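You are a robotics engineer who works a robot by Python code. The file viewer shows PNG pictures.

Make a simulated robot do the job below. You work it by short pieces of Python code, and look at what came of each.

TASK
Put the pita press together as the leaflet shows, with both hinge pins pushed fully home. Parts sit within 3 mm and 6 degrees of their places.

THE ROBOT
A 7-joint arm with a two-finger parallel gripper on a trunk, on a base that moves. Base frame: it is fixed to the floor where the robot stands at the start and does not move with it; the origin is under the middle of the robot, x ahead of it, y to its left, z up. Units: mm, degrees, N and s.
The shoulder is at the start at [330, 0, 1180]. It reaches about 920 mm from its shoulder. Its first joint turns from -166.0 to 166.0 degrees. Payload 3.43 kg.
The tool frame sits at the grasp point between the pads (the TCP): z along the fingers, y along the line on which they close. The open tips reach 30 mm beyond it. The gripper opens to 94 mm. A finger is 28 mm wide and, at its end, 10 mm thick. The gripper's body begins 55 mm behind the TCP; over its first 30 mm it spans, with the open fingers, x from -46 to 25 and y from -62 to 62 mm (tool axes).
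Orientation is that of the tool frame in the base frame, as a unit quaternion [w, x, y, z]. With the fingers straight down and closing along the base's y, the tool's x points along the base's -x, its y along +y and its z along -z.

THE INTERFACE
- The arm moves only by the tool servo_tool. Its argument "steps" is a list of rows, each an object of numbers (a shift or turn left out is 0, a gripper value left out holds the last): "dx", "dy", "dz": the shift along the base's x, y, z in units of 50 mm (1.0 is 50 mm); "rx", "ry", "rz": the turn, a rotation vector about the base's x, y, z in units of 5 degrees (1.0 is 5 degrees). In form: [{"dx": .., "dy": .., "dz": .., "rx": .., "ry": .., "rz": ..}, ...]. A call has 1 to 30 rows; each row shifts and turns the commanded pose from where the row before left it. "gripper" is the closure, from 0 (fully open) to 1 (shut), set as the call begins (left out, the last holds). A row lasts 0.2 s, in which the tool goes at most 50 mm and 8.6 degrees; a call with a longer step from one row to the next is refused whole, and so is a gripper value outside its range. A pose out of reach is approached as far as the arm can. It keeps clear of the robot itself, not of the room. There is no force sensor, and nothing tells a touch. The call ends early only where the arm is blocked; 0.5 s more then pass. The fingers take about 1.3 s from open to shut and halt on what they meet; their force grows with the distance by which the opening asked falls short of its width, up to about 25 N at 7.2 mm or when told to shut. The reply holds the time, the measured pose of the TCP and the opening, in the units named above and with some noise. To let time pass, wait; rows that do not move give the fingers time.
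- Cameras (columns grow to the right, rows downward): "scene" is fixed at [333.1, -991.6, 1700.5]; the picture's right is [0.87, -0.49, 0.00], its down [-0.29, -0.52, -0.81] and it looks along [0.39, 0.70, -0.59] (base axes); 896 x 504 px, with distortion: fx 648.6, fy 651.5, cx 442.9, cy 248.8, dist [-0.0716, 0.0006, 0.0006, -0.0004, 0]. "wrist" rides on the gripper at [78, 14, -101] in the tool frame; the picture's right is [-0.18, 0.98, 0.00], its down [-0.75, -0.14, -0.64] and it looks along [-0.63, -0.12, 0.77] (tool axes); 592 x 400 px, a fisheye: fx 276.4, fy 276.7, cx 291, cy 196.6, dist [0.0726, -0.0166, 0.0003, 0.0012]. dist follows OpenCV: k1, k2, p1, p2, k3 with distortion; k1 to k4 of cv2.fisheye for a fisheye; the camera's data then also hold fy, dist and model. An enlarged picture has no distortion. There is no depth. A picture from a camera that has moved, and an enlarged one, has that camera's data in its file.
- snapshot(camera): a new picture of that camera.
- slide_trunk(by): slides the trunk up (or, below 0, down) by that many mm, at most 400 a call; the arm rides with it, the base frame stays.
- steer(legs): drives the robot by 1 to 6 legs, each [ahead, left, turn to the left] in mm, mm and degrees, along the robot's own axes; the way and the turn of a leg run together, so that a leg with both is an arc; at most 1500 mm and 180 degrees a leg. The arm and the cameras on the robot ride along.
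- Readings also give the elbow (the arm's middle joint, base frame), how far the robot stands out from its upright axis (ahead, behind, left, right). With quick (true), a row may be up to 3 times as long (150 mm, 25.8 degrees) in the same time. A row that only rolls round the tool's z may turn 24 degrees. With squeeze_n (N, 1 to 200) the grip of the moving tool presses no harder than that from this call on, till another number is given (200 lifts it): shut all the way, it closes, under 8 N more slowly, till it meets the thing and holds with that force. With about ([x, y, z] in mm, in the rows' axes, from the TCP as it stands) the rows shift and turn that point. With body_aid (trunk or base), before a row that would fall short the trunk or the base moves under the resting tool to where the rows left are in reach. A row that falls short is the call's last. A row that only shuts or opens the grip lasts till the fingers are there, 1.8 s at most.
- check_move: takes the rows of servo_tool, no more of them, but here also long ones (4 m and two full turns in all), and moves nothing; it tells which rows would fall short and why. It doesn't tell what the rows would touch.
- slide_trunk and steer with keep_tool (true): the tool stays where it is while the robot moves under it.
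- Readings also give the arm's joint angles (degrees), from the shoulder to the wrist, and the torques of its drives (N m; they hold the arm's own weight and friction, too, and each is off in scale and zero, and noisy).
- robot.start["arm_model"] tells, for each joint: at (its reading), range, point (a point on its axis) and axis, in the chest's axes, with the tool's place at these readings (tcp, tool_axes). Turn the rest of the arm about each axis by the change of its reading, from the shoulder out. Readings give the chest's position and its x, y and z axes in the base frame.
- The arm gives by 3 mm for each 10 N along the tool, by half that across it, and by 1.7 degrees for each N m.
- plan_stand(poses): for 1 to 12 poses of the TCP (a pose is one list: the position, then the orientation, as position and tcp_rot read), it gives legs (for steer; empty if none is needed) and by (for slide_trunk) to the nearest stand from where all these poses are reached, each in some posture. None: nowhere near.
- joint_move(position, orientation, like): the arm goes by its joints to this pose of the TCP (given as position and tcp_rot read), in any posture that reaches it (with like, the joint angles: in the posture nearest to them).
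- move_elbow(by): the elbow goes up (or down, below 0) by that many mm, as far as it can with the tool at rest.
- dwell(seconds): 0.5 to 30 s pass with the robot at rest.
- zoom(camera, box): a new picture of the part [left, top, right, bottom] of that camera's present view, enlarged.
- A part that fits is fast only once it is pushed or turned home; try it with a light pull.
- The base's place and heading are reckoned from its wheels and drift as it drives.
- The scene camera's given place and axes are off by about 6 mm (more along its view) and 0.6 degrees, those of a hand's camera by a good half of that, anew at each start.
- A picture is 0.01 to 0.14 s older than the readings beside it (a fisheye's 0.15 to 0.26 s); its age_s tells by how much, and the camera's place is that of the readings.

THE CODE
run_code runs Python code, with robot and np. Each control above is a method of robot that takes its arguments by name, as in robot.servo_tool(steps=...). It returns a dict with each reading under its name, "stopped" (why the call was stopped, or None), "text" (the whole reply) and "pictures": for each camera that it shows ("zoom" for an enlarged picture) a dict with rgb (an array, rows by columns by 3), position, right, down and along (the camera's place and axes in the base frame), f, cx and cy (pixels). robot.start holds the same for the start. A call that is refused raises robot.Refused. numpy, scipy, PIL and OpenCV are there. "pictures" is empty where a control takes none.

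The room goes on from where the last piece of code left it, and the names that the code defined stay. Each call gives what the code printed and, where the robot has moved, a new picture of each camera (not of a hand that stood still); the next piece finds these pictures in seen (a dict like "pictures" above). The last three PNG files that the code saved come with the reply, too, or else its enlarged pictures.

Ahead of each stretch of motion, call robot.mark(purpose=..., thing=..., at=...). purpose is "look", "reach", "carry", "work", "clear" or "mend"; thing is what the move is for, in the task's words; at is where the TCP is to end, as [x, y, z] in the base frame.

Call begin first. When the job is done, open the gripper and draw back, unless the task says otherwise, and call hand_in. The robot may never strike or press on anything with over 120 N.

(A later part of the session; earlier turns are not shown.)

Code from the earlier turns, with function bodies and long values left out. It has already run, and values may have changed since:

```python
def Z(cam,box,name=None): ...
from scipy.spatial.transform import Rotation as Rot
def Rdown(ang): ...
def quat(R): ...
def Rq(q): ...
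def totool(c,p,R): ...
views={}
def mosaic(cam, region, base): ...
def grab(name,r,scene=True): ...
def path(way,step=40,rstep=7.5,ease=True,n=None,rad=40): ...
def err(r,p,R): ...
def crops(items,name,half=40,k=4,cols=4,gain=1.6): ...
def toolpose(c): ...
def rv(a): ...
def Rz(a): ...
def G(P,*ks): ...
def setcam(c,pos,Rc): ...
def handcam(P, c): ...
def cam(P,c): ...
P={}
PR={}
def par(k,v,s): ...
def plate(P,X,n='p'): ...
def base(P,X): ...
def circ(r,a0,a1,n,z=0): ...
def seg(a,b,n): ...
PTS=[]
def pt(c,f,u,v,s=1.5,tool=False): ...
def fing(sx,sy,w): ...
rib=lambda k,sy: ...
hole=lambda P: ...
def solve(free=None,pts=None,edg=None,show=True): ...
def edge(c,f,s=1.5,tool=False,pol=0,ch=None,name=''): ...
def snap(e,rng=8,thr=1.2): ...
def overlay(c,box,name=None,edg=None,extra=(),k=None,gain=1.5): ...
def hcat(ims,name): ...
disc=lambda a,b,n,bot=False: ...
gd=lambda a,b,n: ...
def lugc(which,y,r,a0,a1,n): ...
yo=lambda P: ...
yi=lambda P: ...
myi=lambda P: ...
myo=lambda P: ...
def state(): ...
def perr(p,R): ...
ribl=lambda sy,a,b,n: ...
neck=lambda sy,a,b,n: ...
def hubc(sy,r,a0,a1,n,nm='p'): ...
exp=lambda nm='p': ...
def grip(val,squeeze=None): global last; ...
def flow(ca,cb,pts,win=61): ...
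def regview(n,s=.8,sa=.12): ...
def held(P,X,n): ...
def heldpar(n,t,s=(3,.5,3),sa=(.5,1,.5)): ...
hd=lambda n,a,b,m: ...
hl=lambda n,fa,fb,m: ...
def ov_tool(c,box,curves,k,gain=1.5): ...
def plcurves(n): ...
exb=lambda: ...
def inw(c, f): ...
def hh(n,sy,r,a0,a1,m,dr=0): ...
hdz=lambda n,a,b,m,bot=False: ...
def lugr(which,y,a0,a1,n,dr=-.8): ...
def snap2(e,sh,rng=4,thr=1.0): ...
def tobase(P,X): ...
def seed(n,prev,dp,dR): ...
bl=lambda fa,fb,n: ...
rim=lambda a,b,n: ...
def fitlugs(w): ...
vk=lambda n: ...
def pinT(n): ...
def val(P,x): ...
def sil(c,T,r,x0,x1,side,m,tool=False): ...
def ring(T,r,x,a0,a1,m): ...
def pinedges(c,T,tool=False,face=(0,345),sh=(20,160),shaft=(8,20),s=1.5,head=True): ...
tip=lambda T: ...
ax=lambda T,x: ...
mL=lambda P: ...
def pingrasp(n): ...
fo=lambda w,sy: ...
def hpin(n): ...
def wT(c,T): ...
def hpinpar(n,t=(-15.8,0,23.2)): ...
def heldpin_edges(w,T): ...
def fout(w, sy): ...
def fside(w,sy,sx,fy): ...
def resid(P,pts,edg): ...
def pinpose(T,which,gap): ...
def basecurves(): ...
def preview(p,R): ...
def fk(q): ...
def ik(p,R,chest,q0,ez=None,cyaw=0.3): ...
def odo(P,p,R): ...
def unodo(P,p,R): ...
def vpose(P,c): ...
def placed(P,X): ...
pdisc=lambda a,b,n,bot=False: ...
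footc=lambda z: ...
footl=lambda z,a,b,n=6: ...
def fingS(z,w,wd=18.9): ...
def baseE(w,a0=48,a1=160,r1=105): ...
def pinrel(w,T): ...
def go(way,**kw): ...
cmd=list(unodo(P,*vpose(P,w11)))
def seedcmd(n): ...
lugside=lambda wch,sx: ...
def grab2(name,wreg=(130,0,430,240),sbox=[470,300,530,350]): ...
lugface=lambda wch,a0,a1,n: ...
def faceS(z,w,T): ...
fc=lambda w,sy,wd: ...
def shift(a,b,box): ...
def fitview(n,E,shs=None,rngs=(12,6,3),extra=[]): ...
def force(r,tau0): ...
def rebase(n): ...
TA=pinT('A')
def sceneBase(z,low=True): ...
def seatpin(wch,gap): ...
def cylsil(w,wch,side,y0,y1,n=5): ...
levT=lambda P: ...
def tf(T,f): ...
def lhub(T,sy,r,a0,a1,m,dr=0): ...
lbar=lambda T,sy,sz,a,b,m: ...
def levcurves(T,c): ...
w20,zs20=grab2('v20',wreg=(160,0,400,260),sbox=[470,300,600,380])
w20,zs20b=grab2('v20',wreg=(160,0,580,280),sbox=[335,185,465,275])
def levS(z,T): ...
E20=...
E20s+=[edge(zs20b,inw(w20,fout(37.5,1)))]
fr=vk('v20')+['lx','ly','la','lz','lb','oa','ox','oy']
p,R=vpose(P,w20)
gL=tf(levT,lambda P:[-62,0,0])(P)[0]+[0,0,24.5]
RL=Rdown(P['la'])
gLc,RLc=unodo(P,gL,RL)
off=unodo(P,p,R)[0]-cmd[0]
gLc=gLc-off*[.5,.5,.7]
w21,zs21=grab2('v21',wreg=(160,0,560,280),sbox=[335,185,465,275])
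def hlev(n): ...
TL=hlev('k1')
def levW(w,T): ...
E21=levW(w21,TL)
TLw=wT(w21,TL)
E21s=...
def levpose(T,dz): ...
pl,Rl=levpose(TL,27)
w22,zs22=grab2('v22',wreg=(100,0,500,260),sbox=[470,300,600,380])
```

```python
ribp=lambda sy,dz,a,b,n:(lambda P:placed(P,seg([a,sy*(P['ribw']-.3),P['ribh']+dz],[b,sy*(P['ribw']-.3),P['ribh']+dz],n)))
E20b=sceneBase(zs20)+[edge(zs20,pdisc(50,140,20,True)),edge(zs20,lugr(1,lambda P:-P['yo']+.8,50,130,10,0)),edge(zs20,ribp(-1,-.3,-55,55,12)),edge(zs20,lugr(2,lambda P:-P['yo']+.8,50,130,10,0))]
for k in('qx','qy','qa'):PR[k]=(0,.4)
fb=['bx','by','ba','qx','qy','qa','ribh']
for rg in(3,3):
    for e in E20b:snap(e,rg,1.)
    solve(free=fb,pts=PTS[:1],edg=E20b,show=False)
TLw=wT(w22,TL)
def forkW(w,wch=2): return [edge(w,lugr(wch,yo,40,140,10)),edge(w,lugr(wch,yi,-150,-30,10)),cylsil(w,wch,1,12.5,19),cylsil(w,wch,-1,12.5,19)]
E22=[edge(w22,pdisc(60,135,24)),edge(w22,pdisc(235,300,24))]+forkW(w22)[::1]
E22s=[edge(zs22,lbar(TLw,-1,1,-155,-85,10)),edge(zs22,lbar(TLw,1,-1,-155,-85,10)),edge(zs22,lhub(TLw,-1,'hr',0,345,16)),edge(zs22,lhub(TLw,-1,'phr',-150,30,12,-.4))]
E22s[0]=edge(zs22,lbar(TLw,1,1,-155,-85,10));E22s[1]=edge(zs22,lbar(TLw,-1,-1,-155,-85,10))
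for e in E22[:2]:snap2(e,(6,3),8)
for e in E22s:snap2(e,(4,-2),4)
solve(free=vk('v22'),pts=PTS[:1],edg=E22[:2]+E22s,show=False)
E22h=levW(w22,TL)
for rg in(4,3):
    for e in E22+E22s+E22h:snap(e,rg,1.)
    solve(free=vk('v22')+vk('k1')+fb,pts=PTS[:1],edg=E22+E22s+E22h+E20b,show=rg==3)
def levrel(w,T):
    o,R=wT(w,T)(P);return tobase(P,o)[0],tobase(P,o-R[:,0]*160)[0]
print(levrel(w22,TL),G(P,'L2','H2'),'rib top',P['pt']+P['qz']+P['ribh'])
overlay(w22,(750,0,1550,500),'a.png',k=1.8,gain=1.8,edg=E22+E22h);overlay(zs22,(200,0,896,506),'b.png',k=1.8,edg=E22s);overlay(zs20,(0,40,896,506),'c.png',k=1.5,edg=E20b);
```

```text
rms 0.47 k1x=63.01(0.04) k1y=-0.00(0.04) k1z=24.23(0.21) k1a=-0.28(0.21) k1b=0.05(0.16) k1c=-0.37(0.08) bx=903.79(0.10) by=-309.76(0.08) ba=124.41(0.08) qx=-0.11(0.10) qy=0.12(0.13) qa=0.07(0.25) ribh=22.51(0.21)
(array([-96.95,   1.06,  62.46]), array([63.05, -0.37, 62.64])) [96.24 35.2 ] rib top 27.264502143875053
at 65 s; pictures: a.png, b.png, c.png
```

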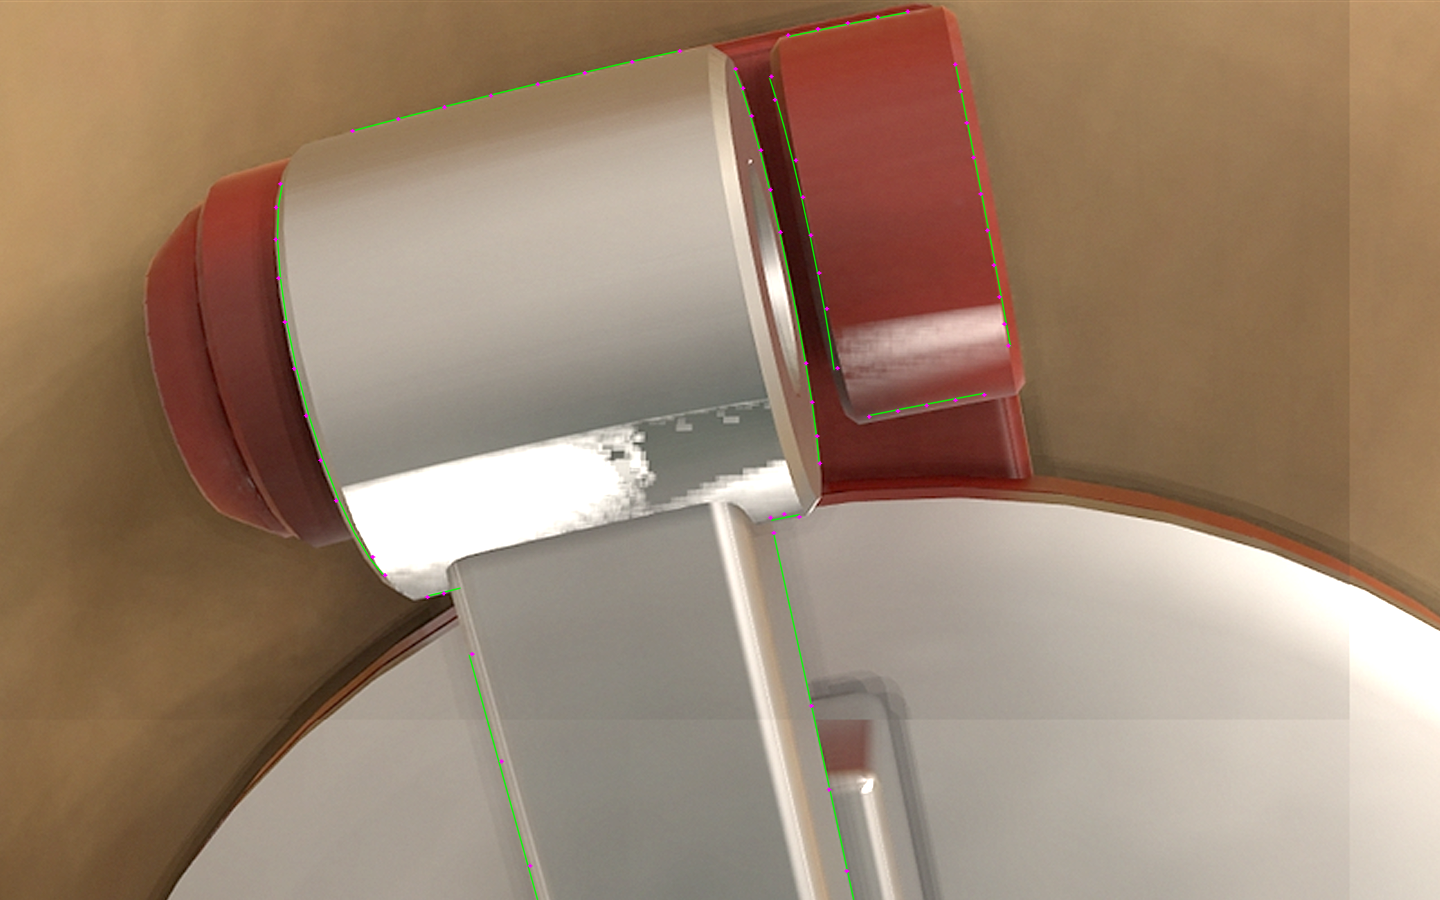

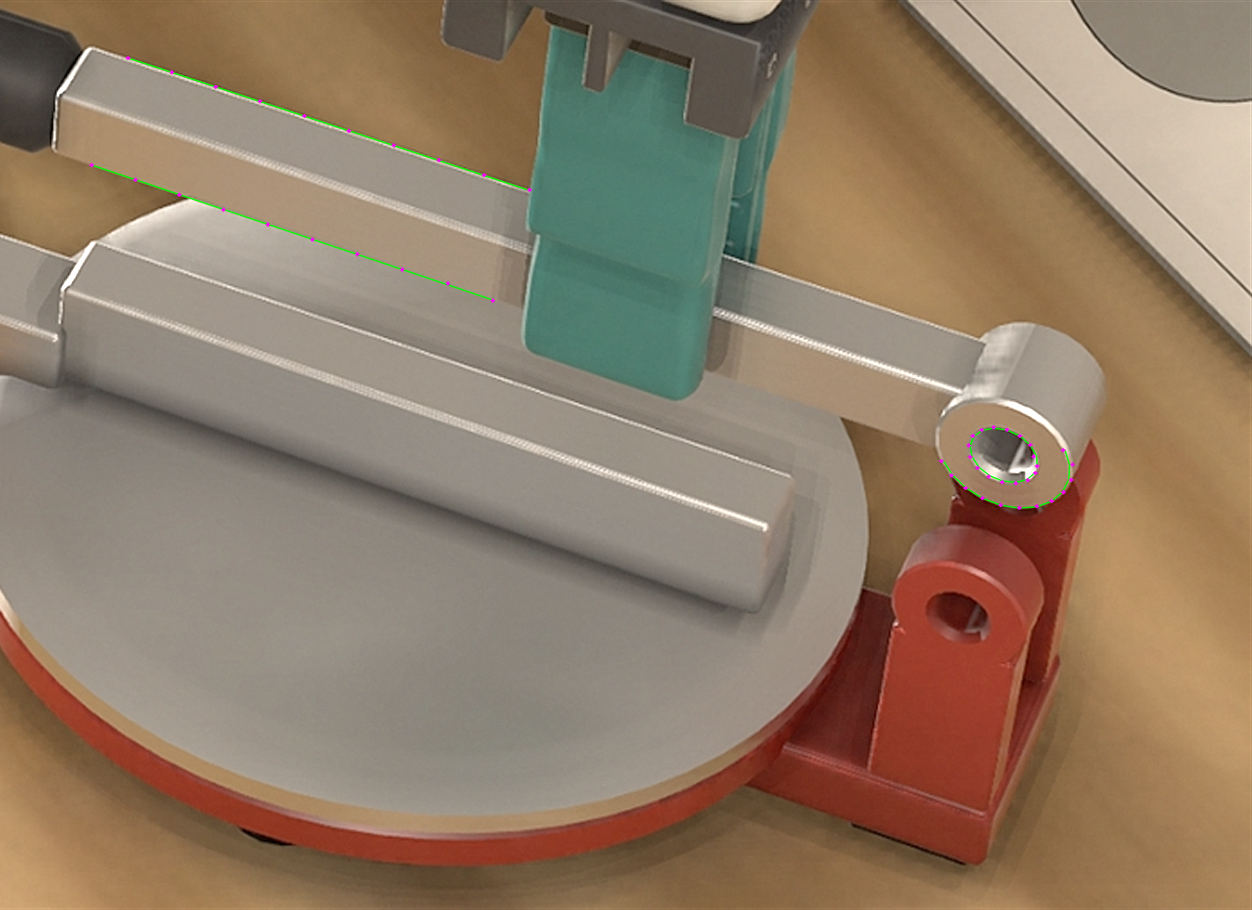

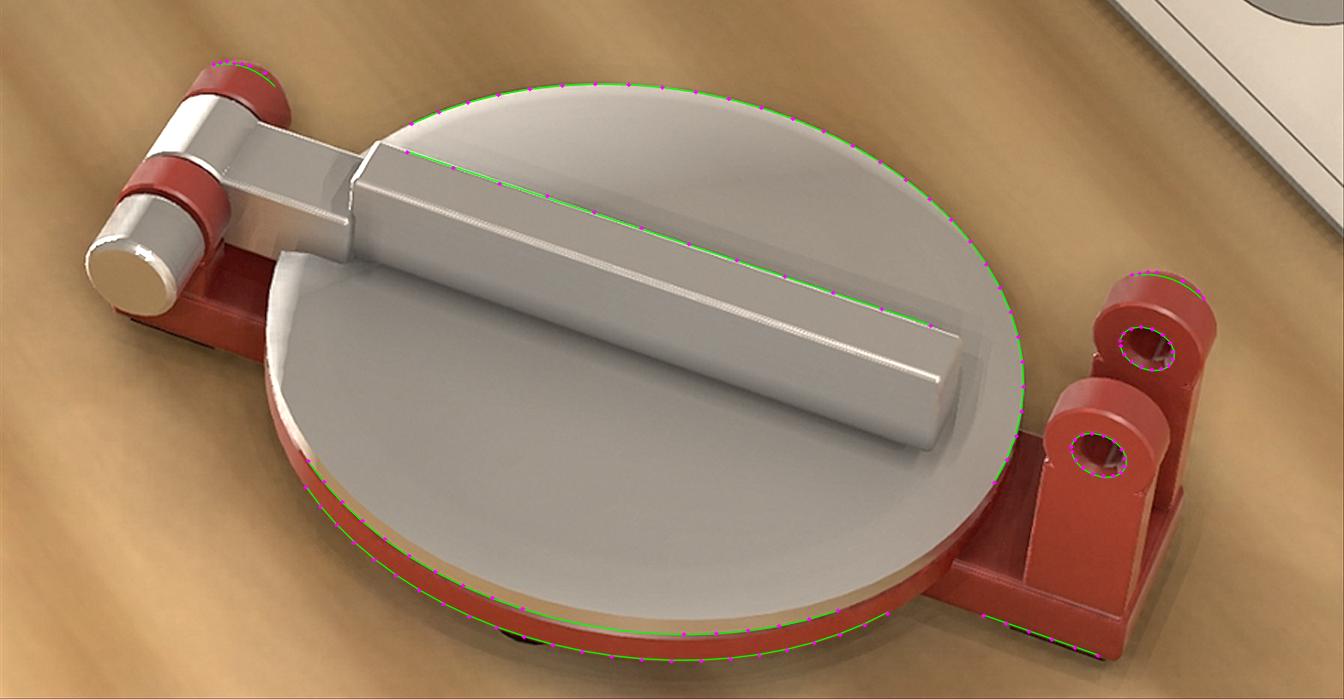

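```python
Rb=Rz(P['ba']);d=Rb@[.7,-.5,0];Rn=Rz(.54)@cmd[1];p1=cmd[0]+d
r=go([(p1+[0,0,-4],Rn),(p1+[0,0,-24],Rn)],step=6,rad=2)
w23,zs23=grab2('v23',wreg=(130,0,450,240),sbox=[470,300,600,380]);seed('v23','v22',d+[0,0,-24],Rz(.54))
def seed(n,prev,dp,dR):
    c=views[n]['w'];p0,R0=unodo(P,*vpose(P,views[prev]['w']));p,R=toolpose(c)
    for k,x in zip('xyz',p0+dp-p):P[n+k]=float(x)
    for k,x in zip('abc',np.degrees(Rot.from_matrix(dR@R0@R.T).as_rotvec())):P[n+k]=float(x)
seed('v23','v22',d+[0,0,-24],Rz(.54))
def levfit(n,w,z,show=True):
    TLw=wT(w,TL)
    Ed=[edge(w,pdisc(70,135,24)),edge(w,pdisc(235,290,24))]
    Es=[edge(z,lbar(TLw,1,1,-155,-85,10)),edge(z,lbar(TLw,1,1,-45,-15,5)),edge(z,lhub(TLw,1,'phr',20,130,10,-.4)),edge(z,inw(w,fout(13.3,1)))]
    Ef=[cylsil(w,2,1,12.5,19),cylsil(w,2,-1,12.5,19),cylsil(w,2,1,-19,-13),edge(w,lugr(2,myo,60,150,10))]
    for rg in(12,6):
        for e in Ed:snap(e,rg,1.)
        for e in Es:snap(e,4,1.)
        solve(free=vk(n),pts=PTS[:1],edg=Ed+Es,show=False)
    print(levrel(w,TL))
    for rg in(4,3):
        for e in Ed+Es+Ef:snap(e,rg,1.)
        solve(free=vk(n),pts=PTS[:1],edg=Ed+Es+Ef,show=False)
    print(levrel(w,TL))
    overlay(w,(750,0,1550,500),'a.png',k=1.8,gain=1.8,edg=Ed+Ef+levW(w,TL),extra=[lugr(2,y,0,180,20)(P) for y in(yo,yi,myi)]);overlay(z,(200,40,896,506),'b.png',k=1.8,edg=Es)
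levfit('v23',w23,zs23)
```

```text
t 67.1 rows 7 stopped None pos [922.1, -337.4, 883.2] err ([-0.98, -0.55, 0.33], [-0.14, -0.06, -0.04]) w 13.3 
 q [63.8, 104.0, -118.1, 103.0, -81.2, 59.8, 88.6] tau [-0.14, 17.1, 10.4, -2.27, 0.96, -0.24, 0.42] elbow [696.3, -518.1, 1245.7] chest [505.9, -204.6, 1175.3]
(array([-95.27,   0.56,  39.32]), array([64.73,  0.73, 39.1 ]))
(array([-95.52,   0.19,  39.02]), array([64.48,  0.81, 39.26]))
at 67 s; pictures: scene, wrist, a.png, b.png
```

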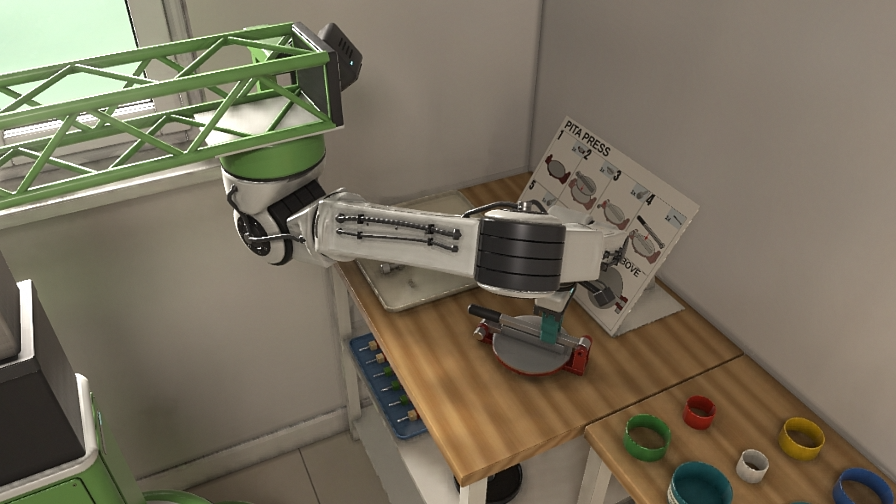

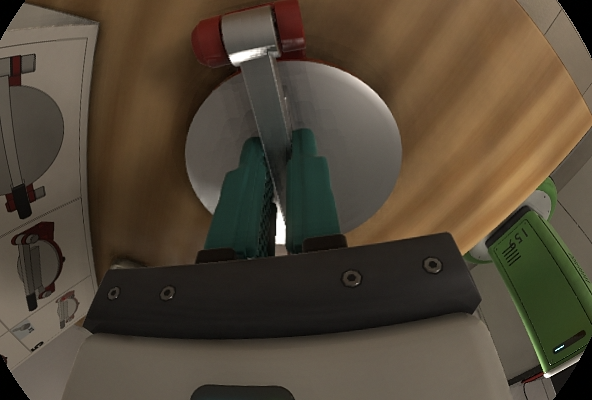

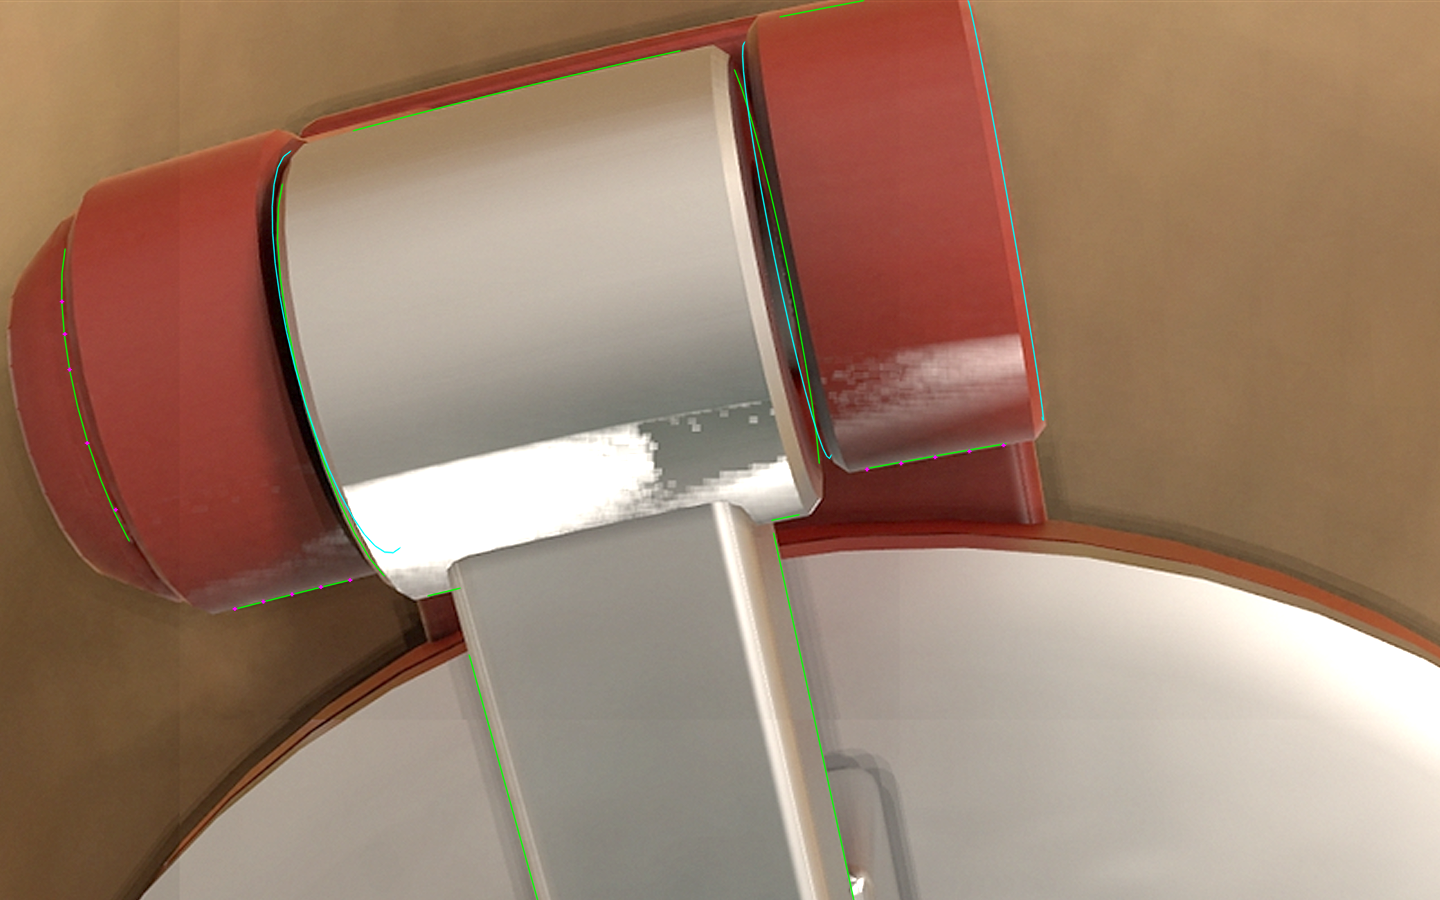

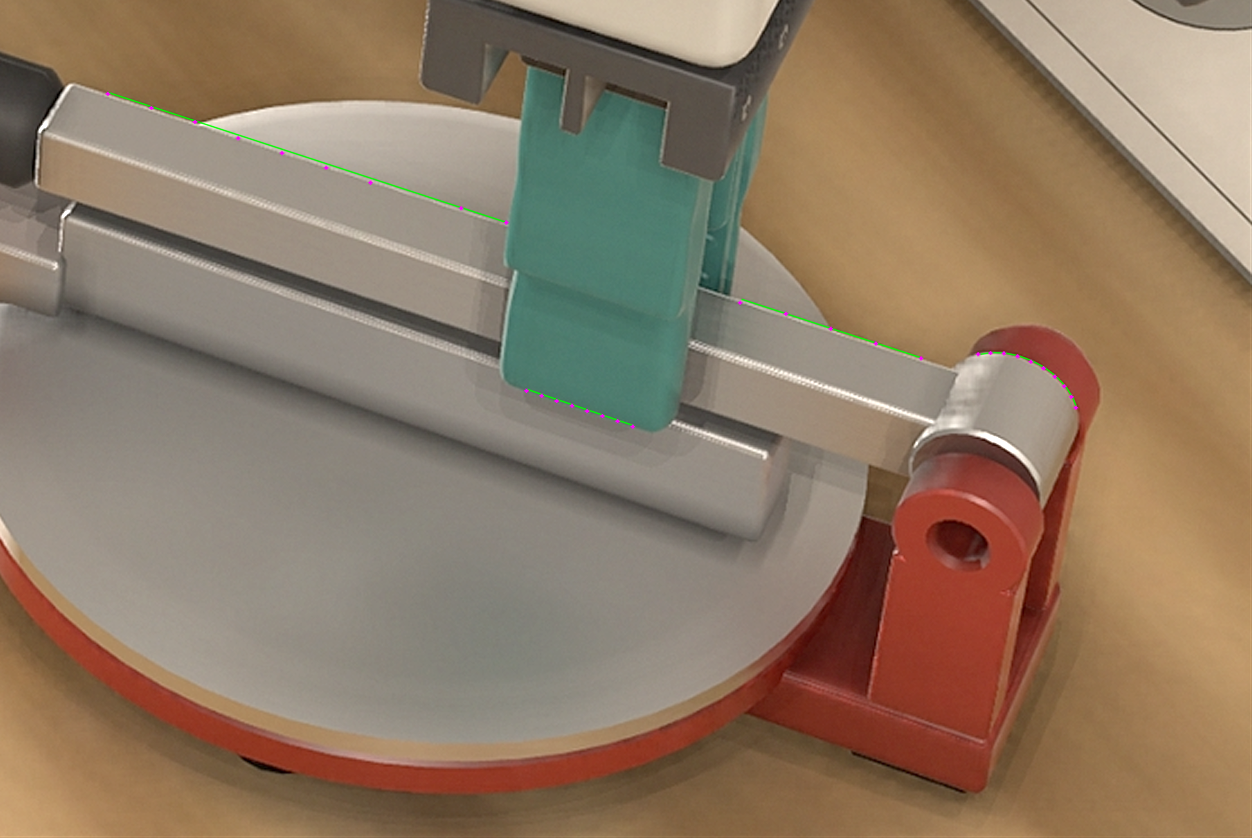

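```python
d=Rb@[-.55,-.3,-4.6]
r=go([(cmd[0]+d,Rz(-.15)@cmd[1])],n=2)
w24,zs24=grab2('v24',wreg=(130,0,450,240),sbox=[470,300,600,380]);seed('v24','v23',d,Rz(-.15))
levfit('v24',w24,zs24)
```

```text
t 67.8 rows 2 stopped None pos [923.0, -336.6, 880.0] err ([-0.64, 0.54, 1.73], [-0.03, 0.14, 0.11]) w 13.3 
 q [63.5, 103.5, -118.3, 102.4, -81.2, 59.8, 88.4] tau [0.61, 16.0, 9.21, -2.31, 0.77, -0.38, 0.31] elbow [697.4, -517.8, 1244.1] chest [505.8, -204.6, 1175.4]
(array([-96.43,  -0.45,  35.17]), array([63.57, -0.2 , 35.38]))
(array([-96.58,  -0.72,  34.94]), array([63.41, -0.11, 35.49]))
at 68 s; pictures: scene, wrist, a.png, b.png
```

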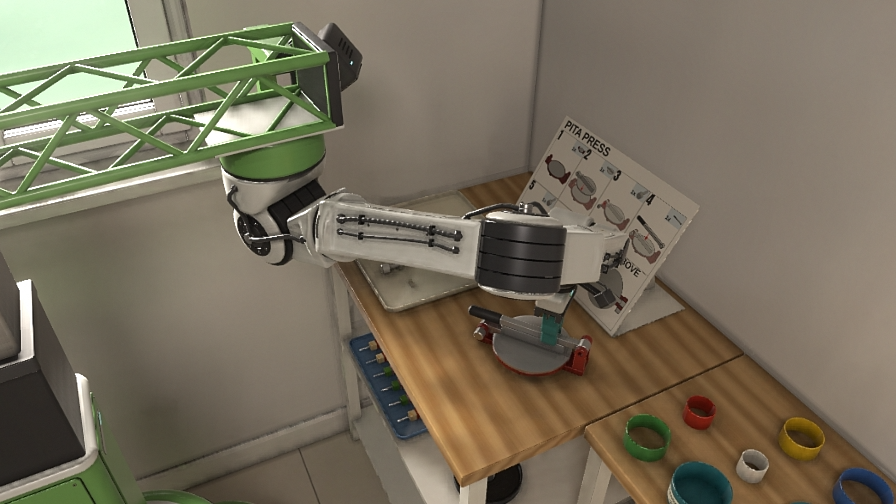

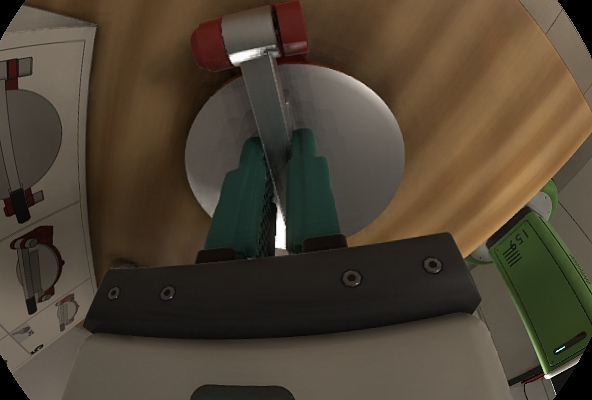

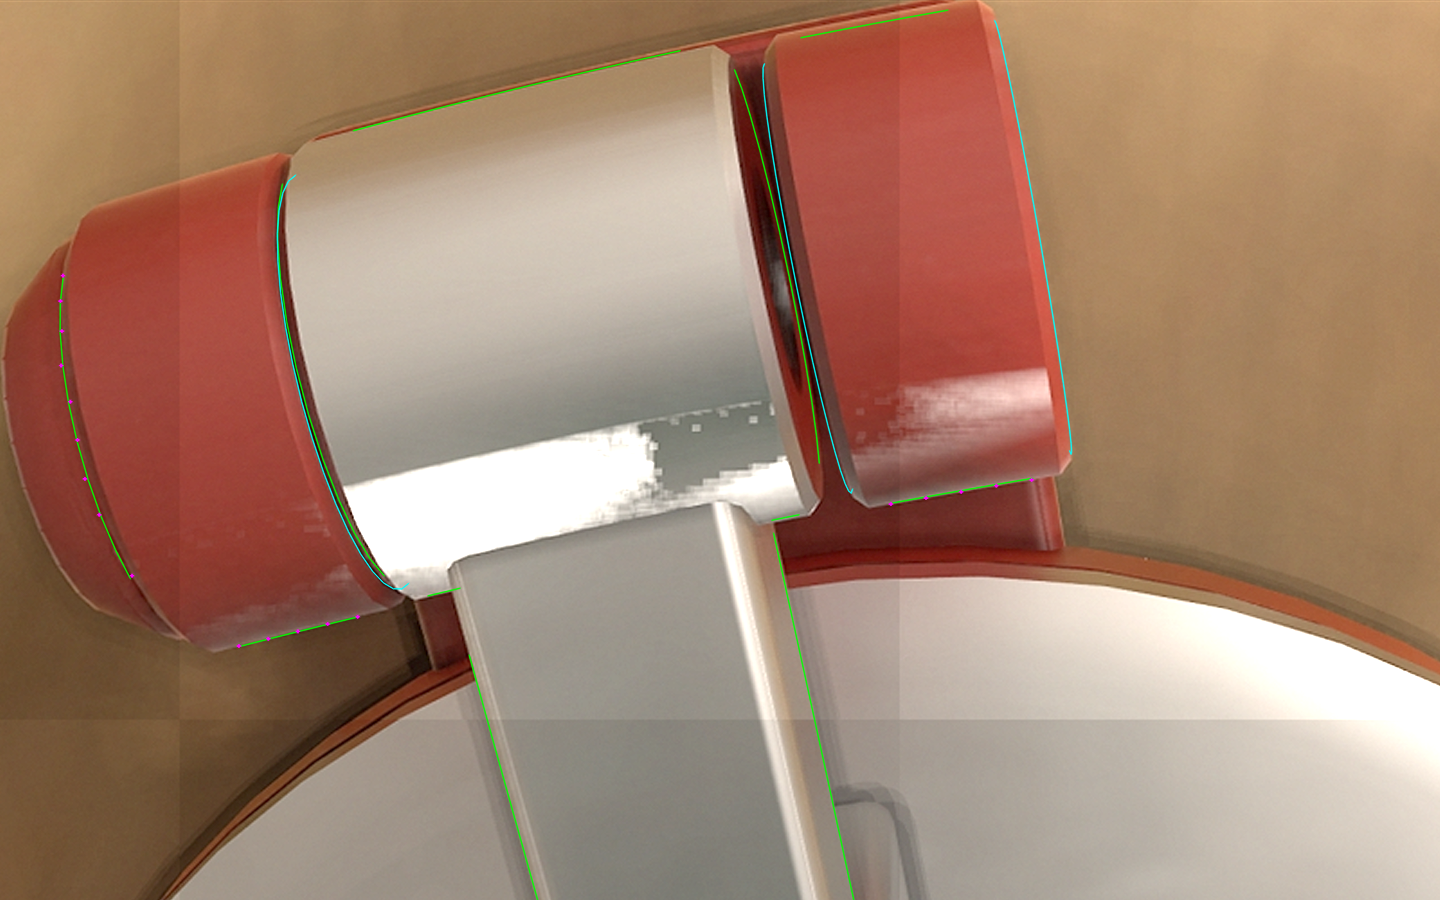

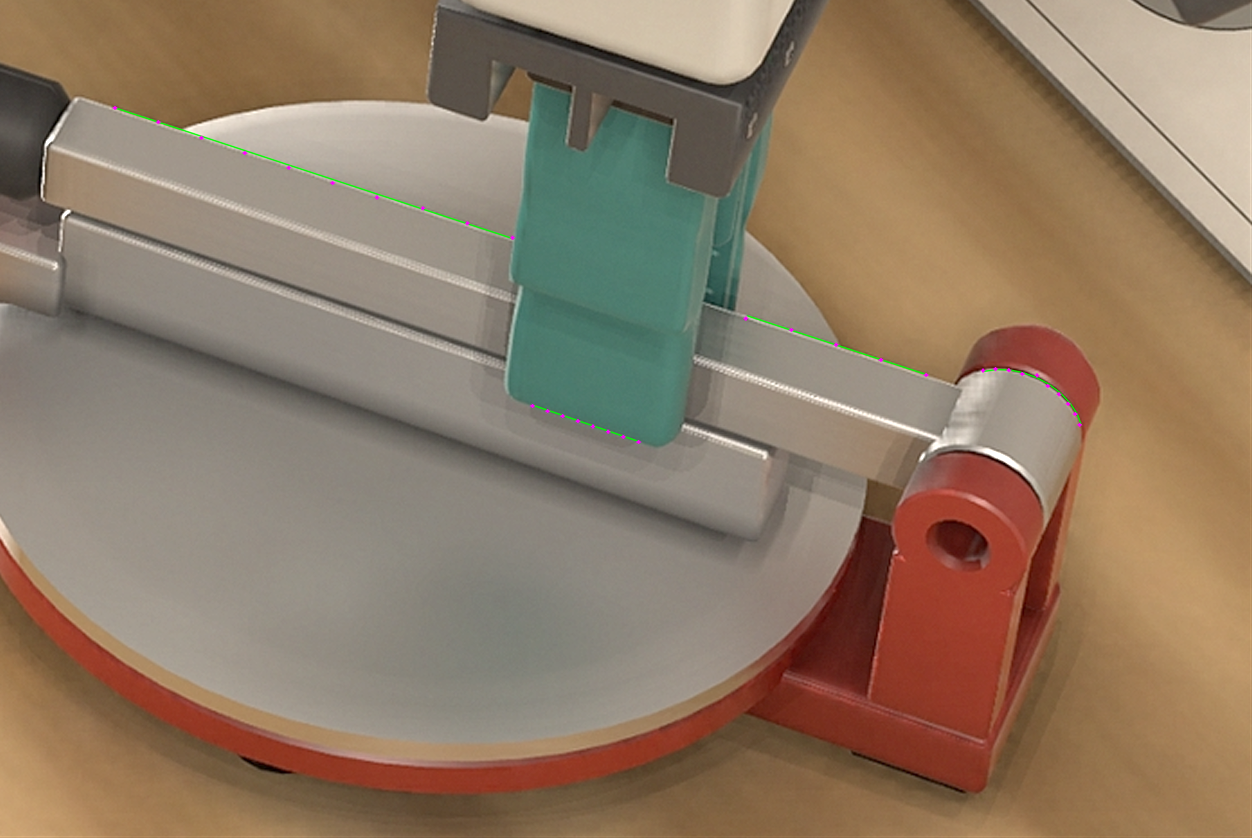

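```python
robot.mark(purpose='clear',thing='lever',at=(cmd[0]+[0,0,45]).tolist())
r=grip(0.55)
oA,RA_=TA(P);gA,RA=unodo(P,oA+RA_@[-16.2,0,0]+[0,0,23.2],Rdown(P['Aa']));print(gA)
robot.mark(purpose='reach',thing='second hinge pin',at=gA.tolist())
r=go([(cmd[0]+[0,0,55],cmd[1]),(gA+[0,0,85],RA),(gA+[0,0,28],RA)],step=38,rad=30)
w25,zs25=grab2('v25',wreg=(200,0,440,240),sbox=[470,295,600,375]);rebase('v25')
zs25b=Z('scene',[355,235,435,305])
E25=pinedges(w25,TA,face=None,sh=(180,360),shaft=(6,20))
overlay(w25,(900,200,1600,900),'a.png',k=1.4,gain=1.8,edg=E25,extra=[tip(TA)(P)]);overlay(zs25,(0,0,896,506),'b.png',k=1.5);overlay(zs25b,(200,0,750,506),'c.png',k=1.6,extra=[tip(TA)(P),inw(w25,fout(42.2,1))(P)]);
```

```text
t 69.0 w 42.4 pos [923.2, -336.9, 878.3] None tau [0.16, 17.32, 10.19, -1.54, 0.9, -0.19, 0.28]
[751.15  41.19 836.24]
t 72.7 rows 16 stopped None pos [750.9, 41.3, 864.4] err ([-0.25, 0.11, 0.16], [0.11, -0.12, -0.05]) w 42.4 
 q [8.1, 99.6, -115.5, 119.4, -94.2, 63.1, 112.7] tau [0.39, 15.45, 10.03, 0.05, 0.89, -0.2, 0.38] elbow [873.1, -223.0, 1221.2] chest [505.8, -204.4, 1175.3]
at 73 s; pictures: scene, wrist, a.png, b.png, c.png
```

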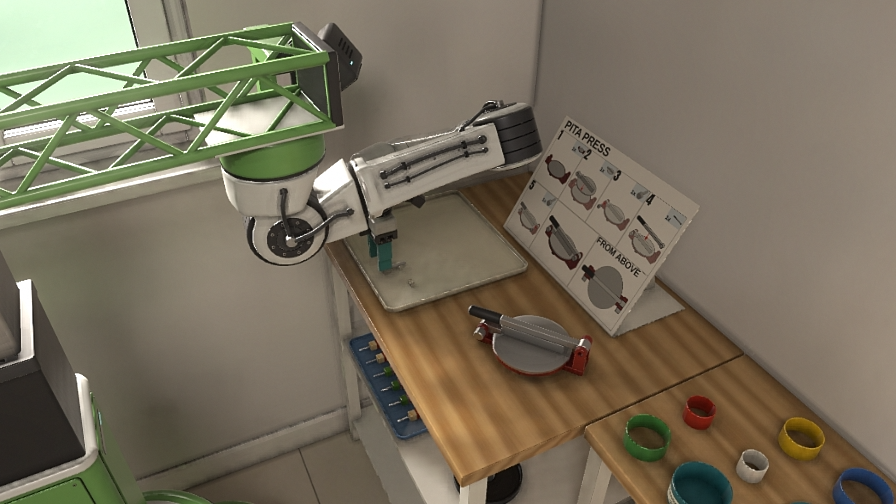

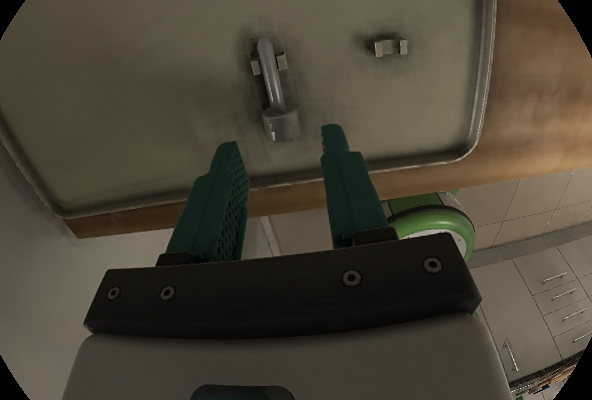

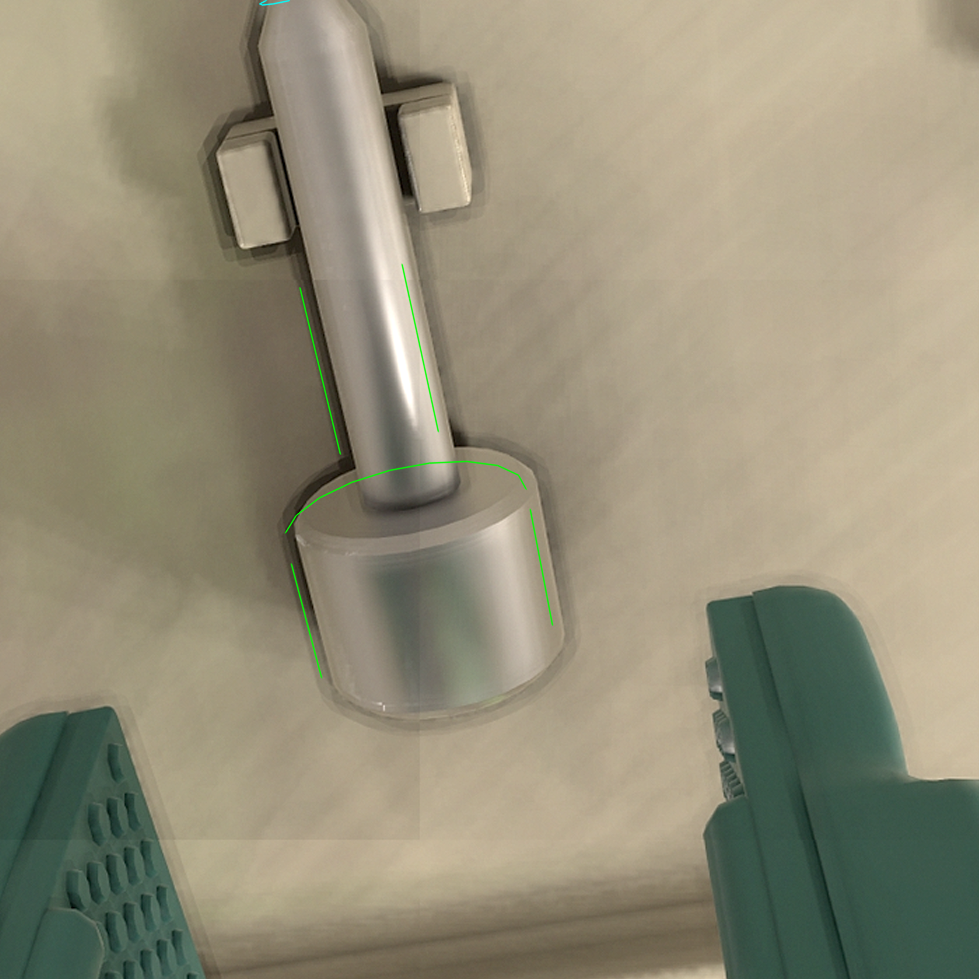

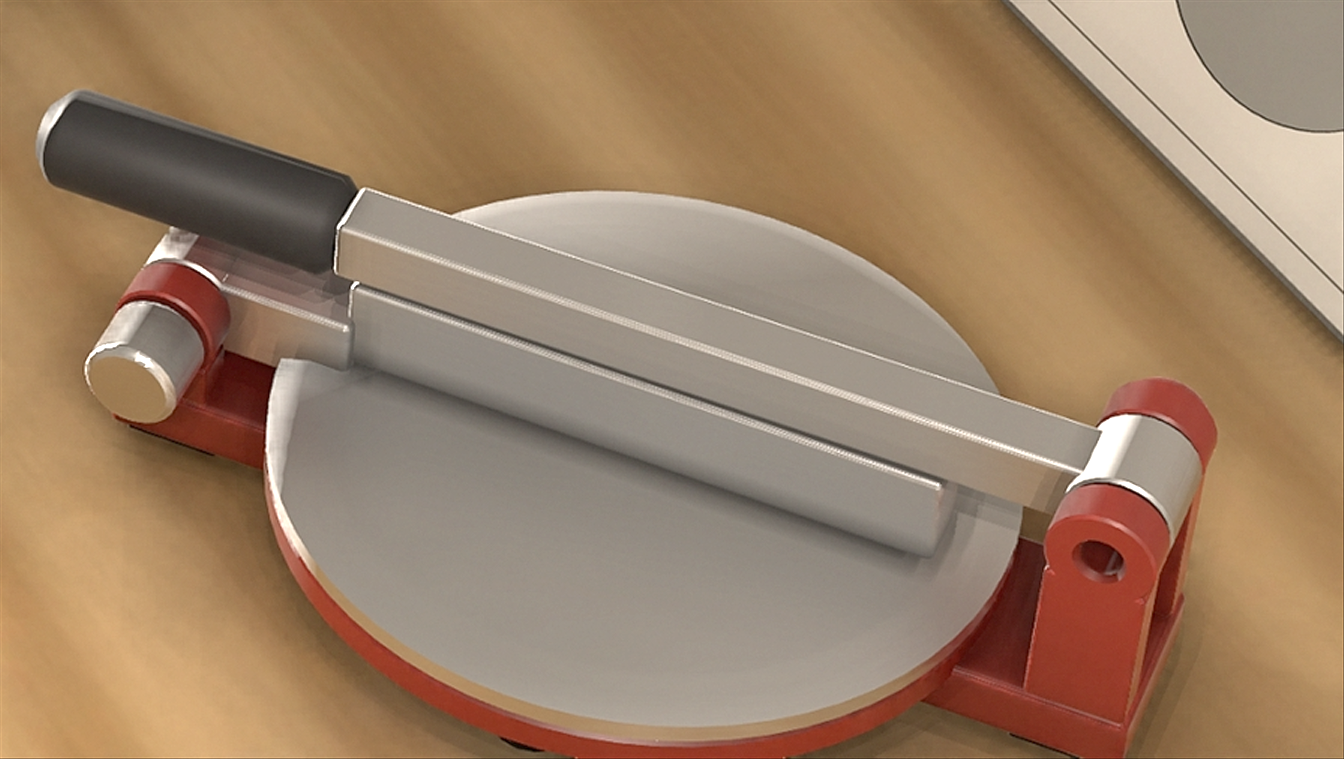

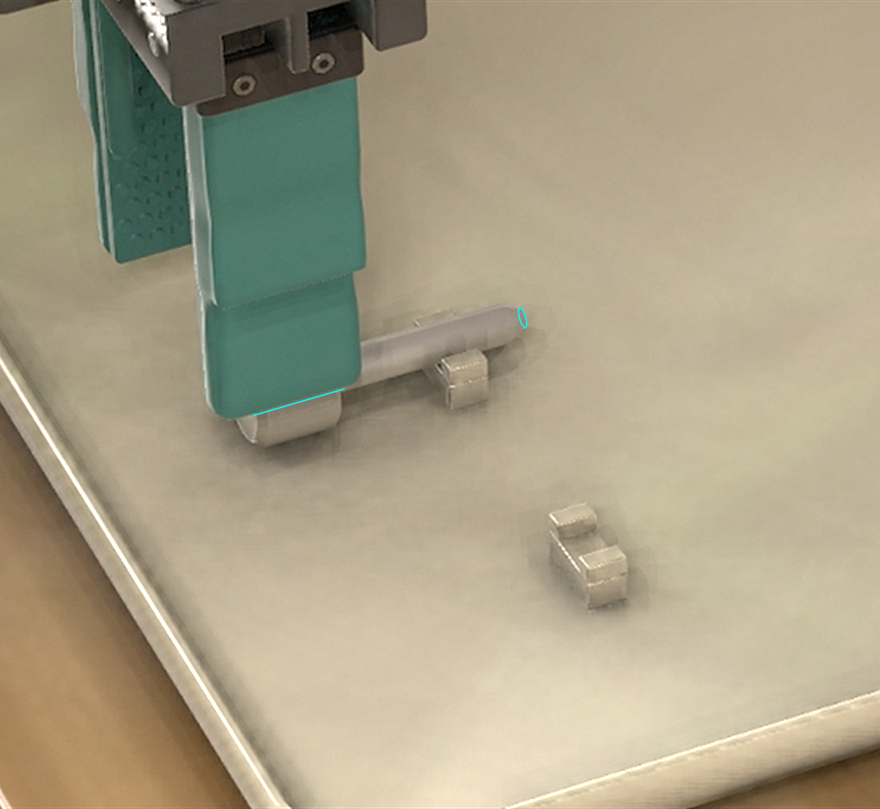

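```python
par('sx0',.4,.5);par('sr0',9.2,.4)
def pinW2(w,T,tool=False,half=False):
    E=[edge(w,sil(w,T,'nr',5,34,sd,10,tool),tool=tool) for sd in(1,-1)]+[edge(w,ring(T,'sr0','sx0',200,240,5),tool=tool),edge(w,ring(T,'sr0','sx0',305,340,5),tool=tool),edge(w,ring(T,lambda P:P['nR']-1.5,mL,60,130,8),tool=tool)]
    if not half:E+=[edge(w,sil(w,T,'nR',-12,-2,sd,5,tool),tool=tool) for sd in(1,-1)]
    return E
E25=pinW2(w25,TA)
for e in E25:snap2(e,(8,-6),4)
E25s=[edge(zs25b,inw(w25,fout(42.3,1)))];snap(E25s[0],3)
pt(zs25b,inw(w25,lambda P:np.array(fing(-1,-1,42.3)(P))),200+119/1.6,264/1.6,.7)
solve(free=vk('v25')+['sx0','sr0'],pts=PTS[-1:],edg=E25+E25s,show=False)
for e in E25:snap(e,3,1.)
solve(free=vk('v25')+['sx0','sr0'],pts=PTS[-1:],edg=E25+E25s)
p,R=vpose(P,w25);tgt=oA+RA_@[-15.7,0,0]+[0,0,23.2];d=tgt-p;print(d,np.degrees(Rot.from_matrix(R@Rdown(P['Aa']).T).as_rotvec()))
overlay(w25,(1000,150,1450,800),'a.png',k=1.4,gain=1.8,edg=E25,extra=[tip(TA)(P)]);
```

```text
rms 0.42 sx0=0.67(0.18) sr0=9.12(0.27)
[  1.18  -0.68 -28.01] [ 0.15 -0.19  0.1 ]
at 73 s; pictures: a.png
```

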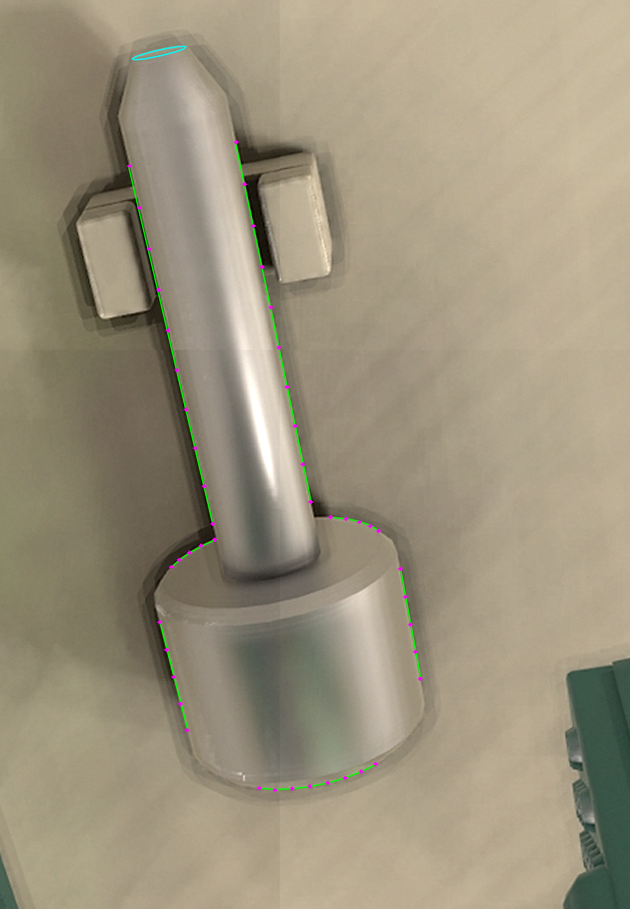

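```python
r=go([(cmd[0]+d,cmd[1])],n=3)
r=grip(1.0)
w26,zs26=grab2('v26',wreg=(200,0,440,240),sbox=[355,235,435,305]);seed('v26','v25',d,np.eye(3))
for k,x,q in zip('xyzabc',(15.7,0,23.2,0,0,0),(2,.2,1,.01,.6,.4)):par('m1'+k,x,q)
TM=hlev('m1')
E26=pinW2(w26,TM,True,True)
TMw=wT(w26,TM)
E26s=[edge(zs26,sil(zs26,TMw,'nr',12,22,sd,8)) for sd in(1,-1)]+[edge(zs26,inw(w26,fout(18.9,1))),edge(zs26,inw(w26,fside(18.9,1,1,8.5)))]
hcat([overlay(w26,(1000,100,1450,900),k=1.2,gain=1.8,edg=E26),overlay(zs26,(260,150,600,370),k=3,edg=E26s,extra=[tip(TMw)(P)])],'a.png')
```

```text
t 73.7 rows 3 stopped None pos [751.4, 40.3, 837.6] err ([-0.93, -0.21, 1.37], [-0.01, -0.23, -0.05]) w 42.4 
 q [7.3, 96.9, -118.2, 117.8, -97.5, 62.0, 113.2] tau [-0.1, 15.22, 9.43, -0.23, 0.93, -0.24, 0.37] elbow [880.0, -219.0, 1203.1] chest [505.9, -204.5, 1175.3]
t 74.9 w 18.9 pos [751.7, 41.2, 838.4] None tau [-0.82, 14.84, 9.96, -0.17, 0.97, -0.17, 0.45]
at 75 s; pictures: scene, wrist, a.png
```

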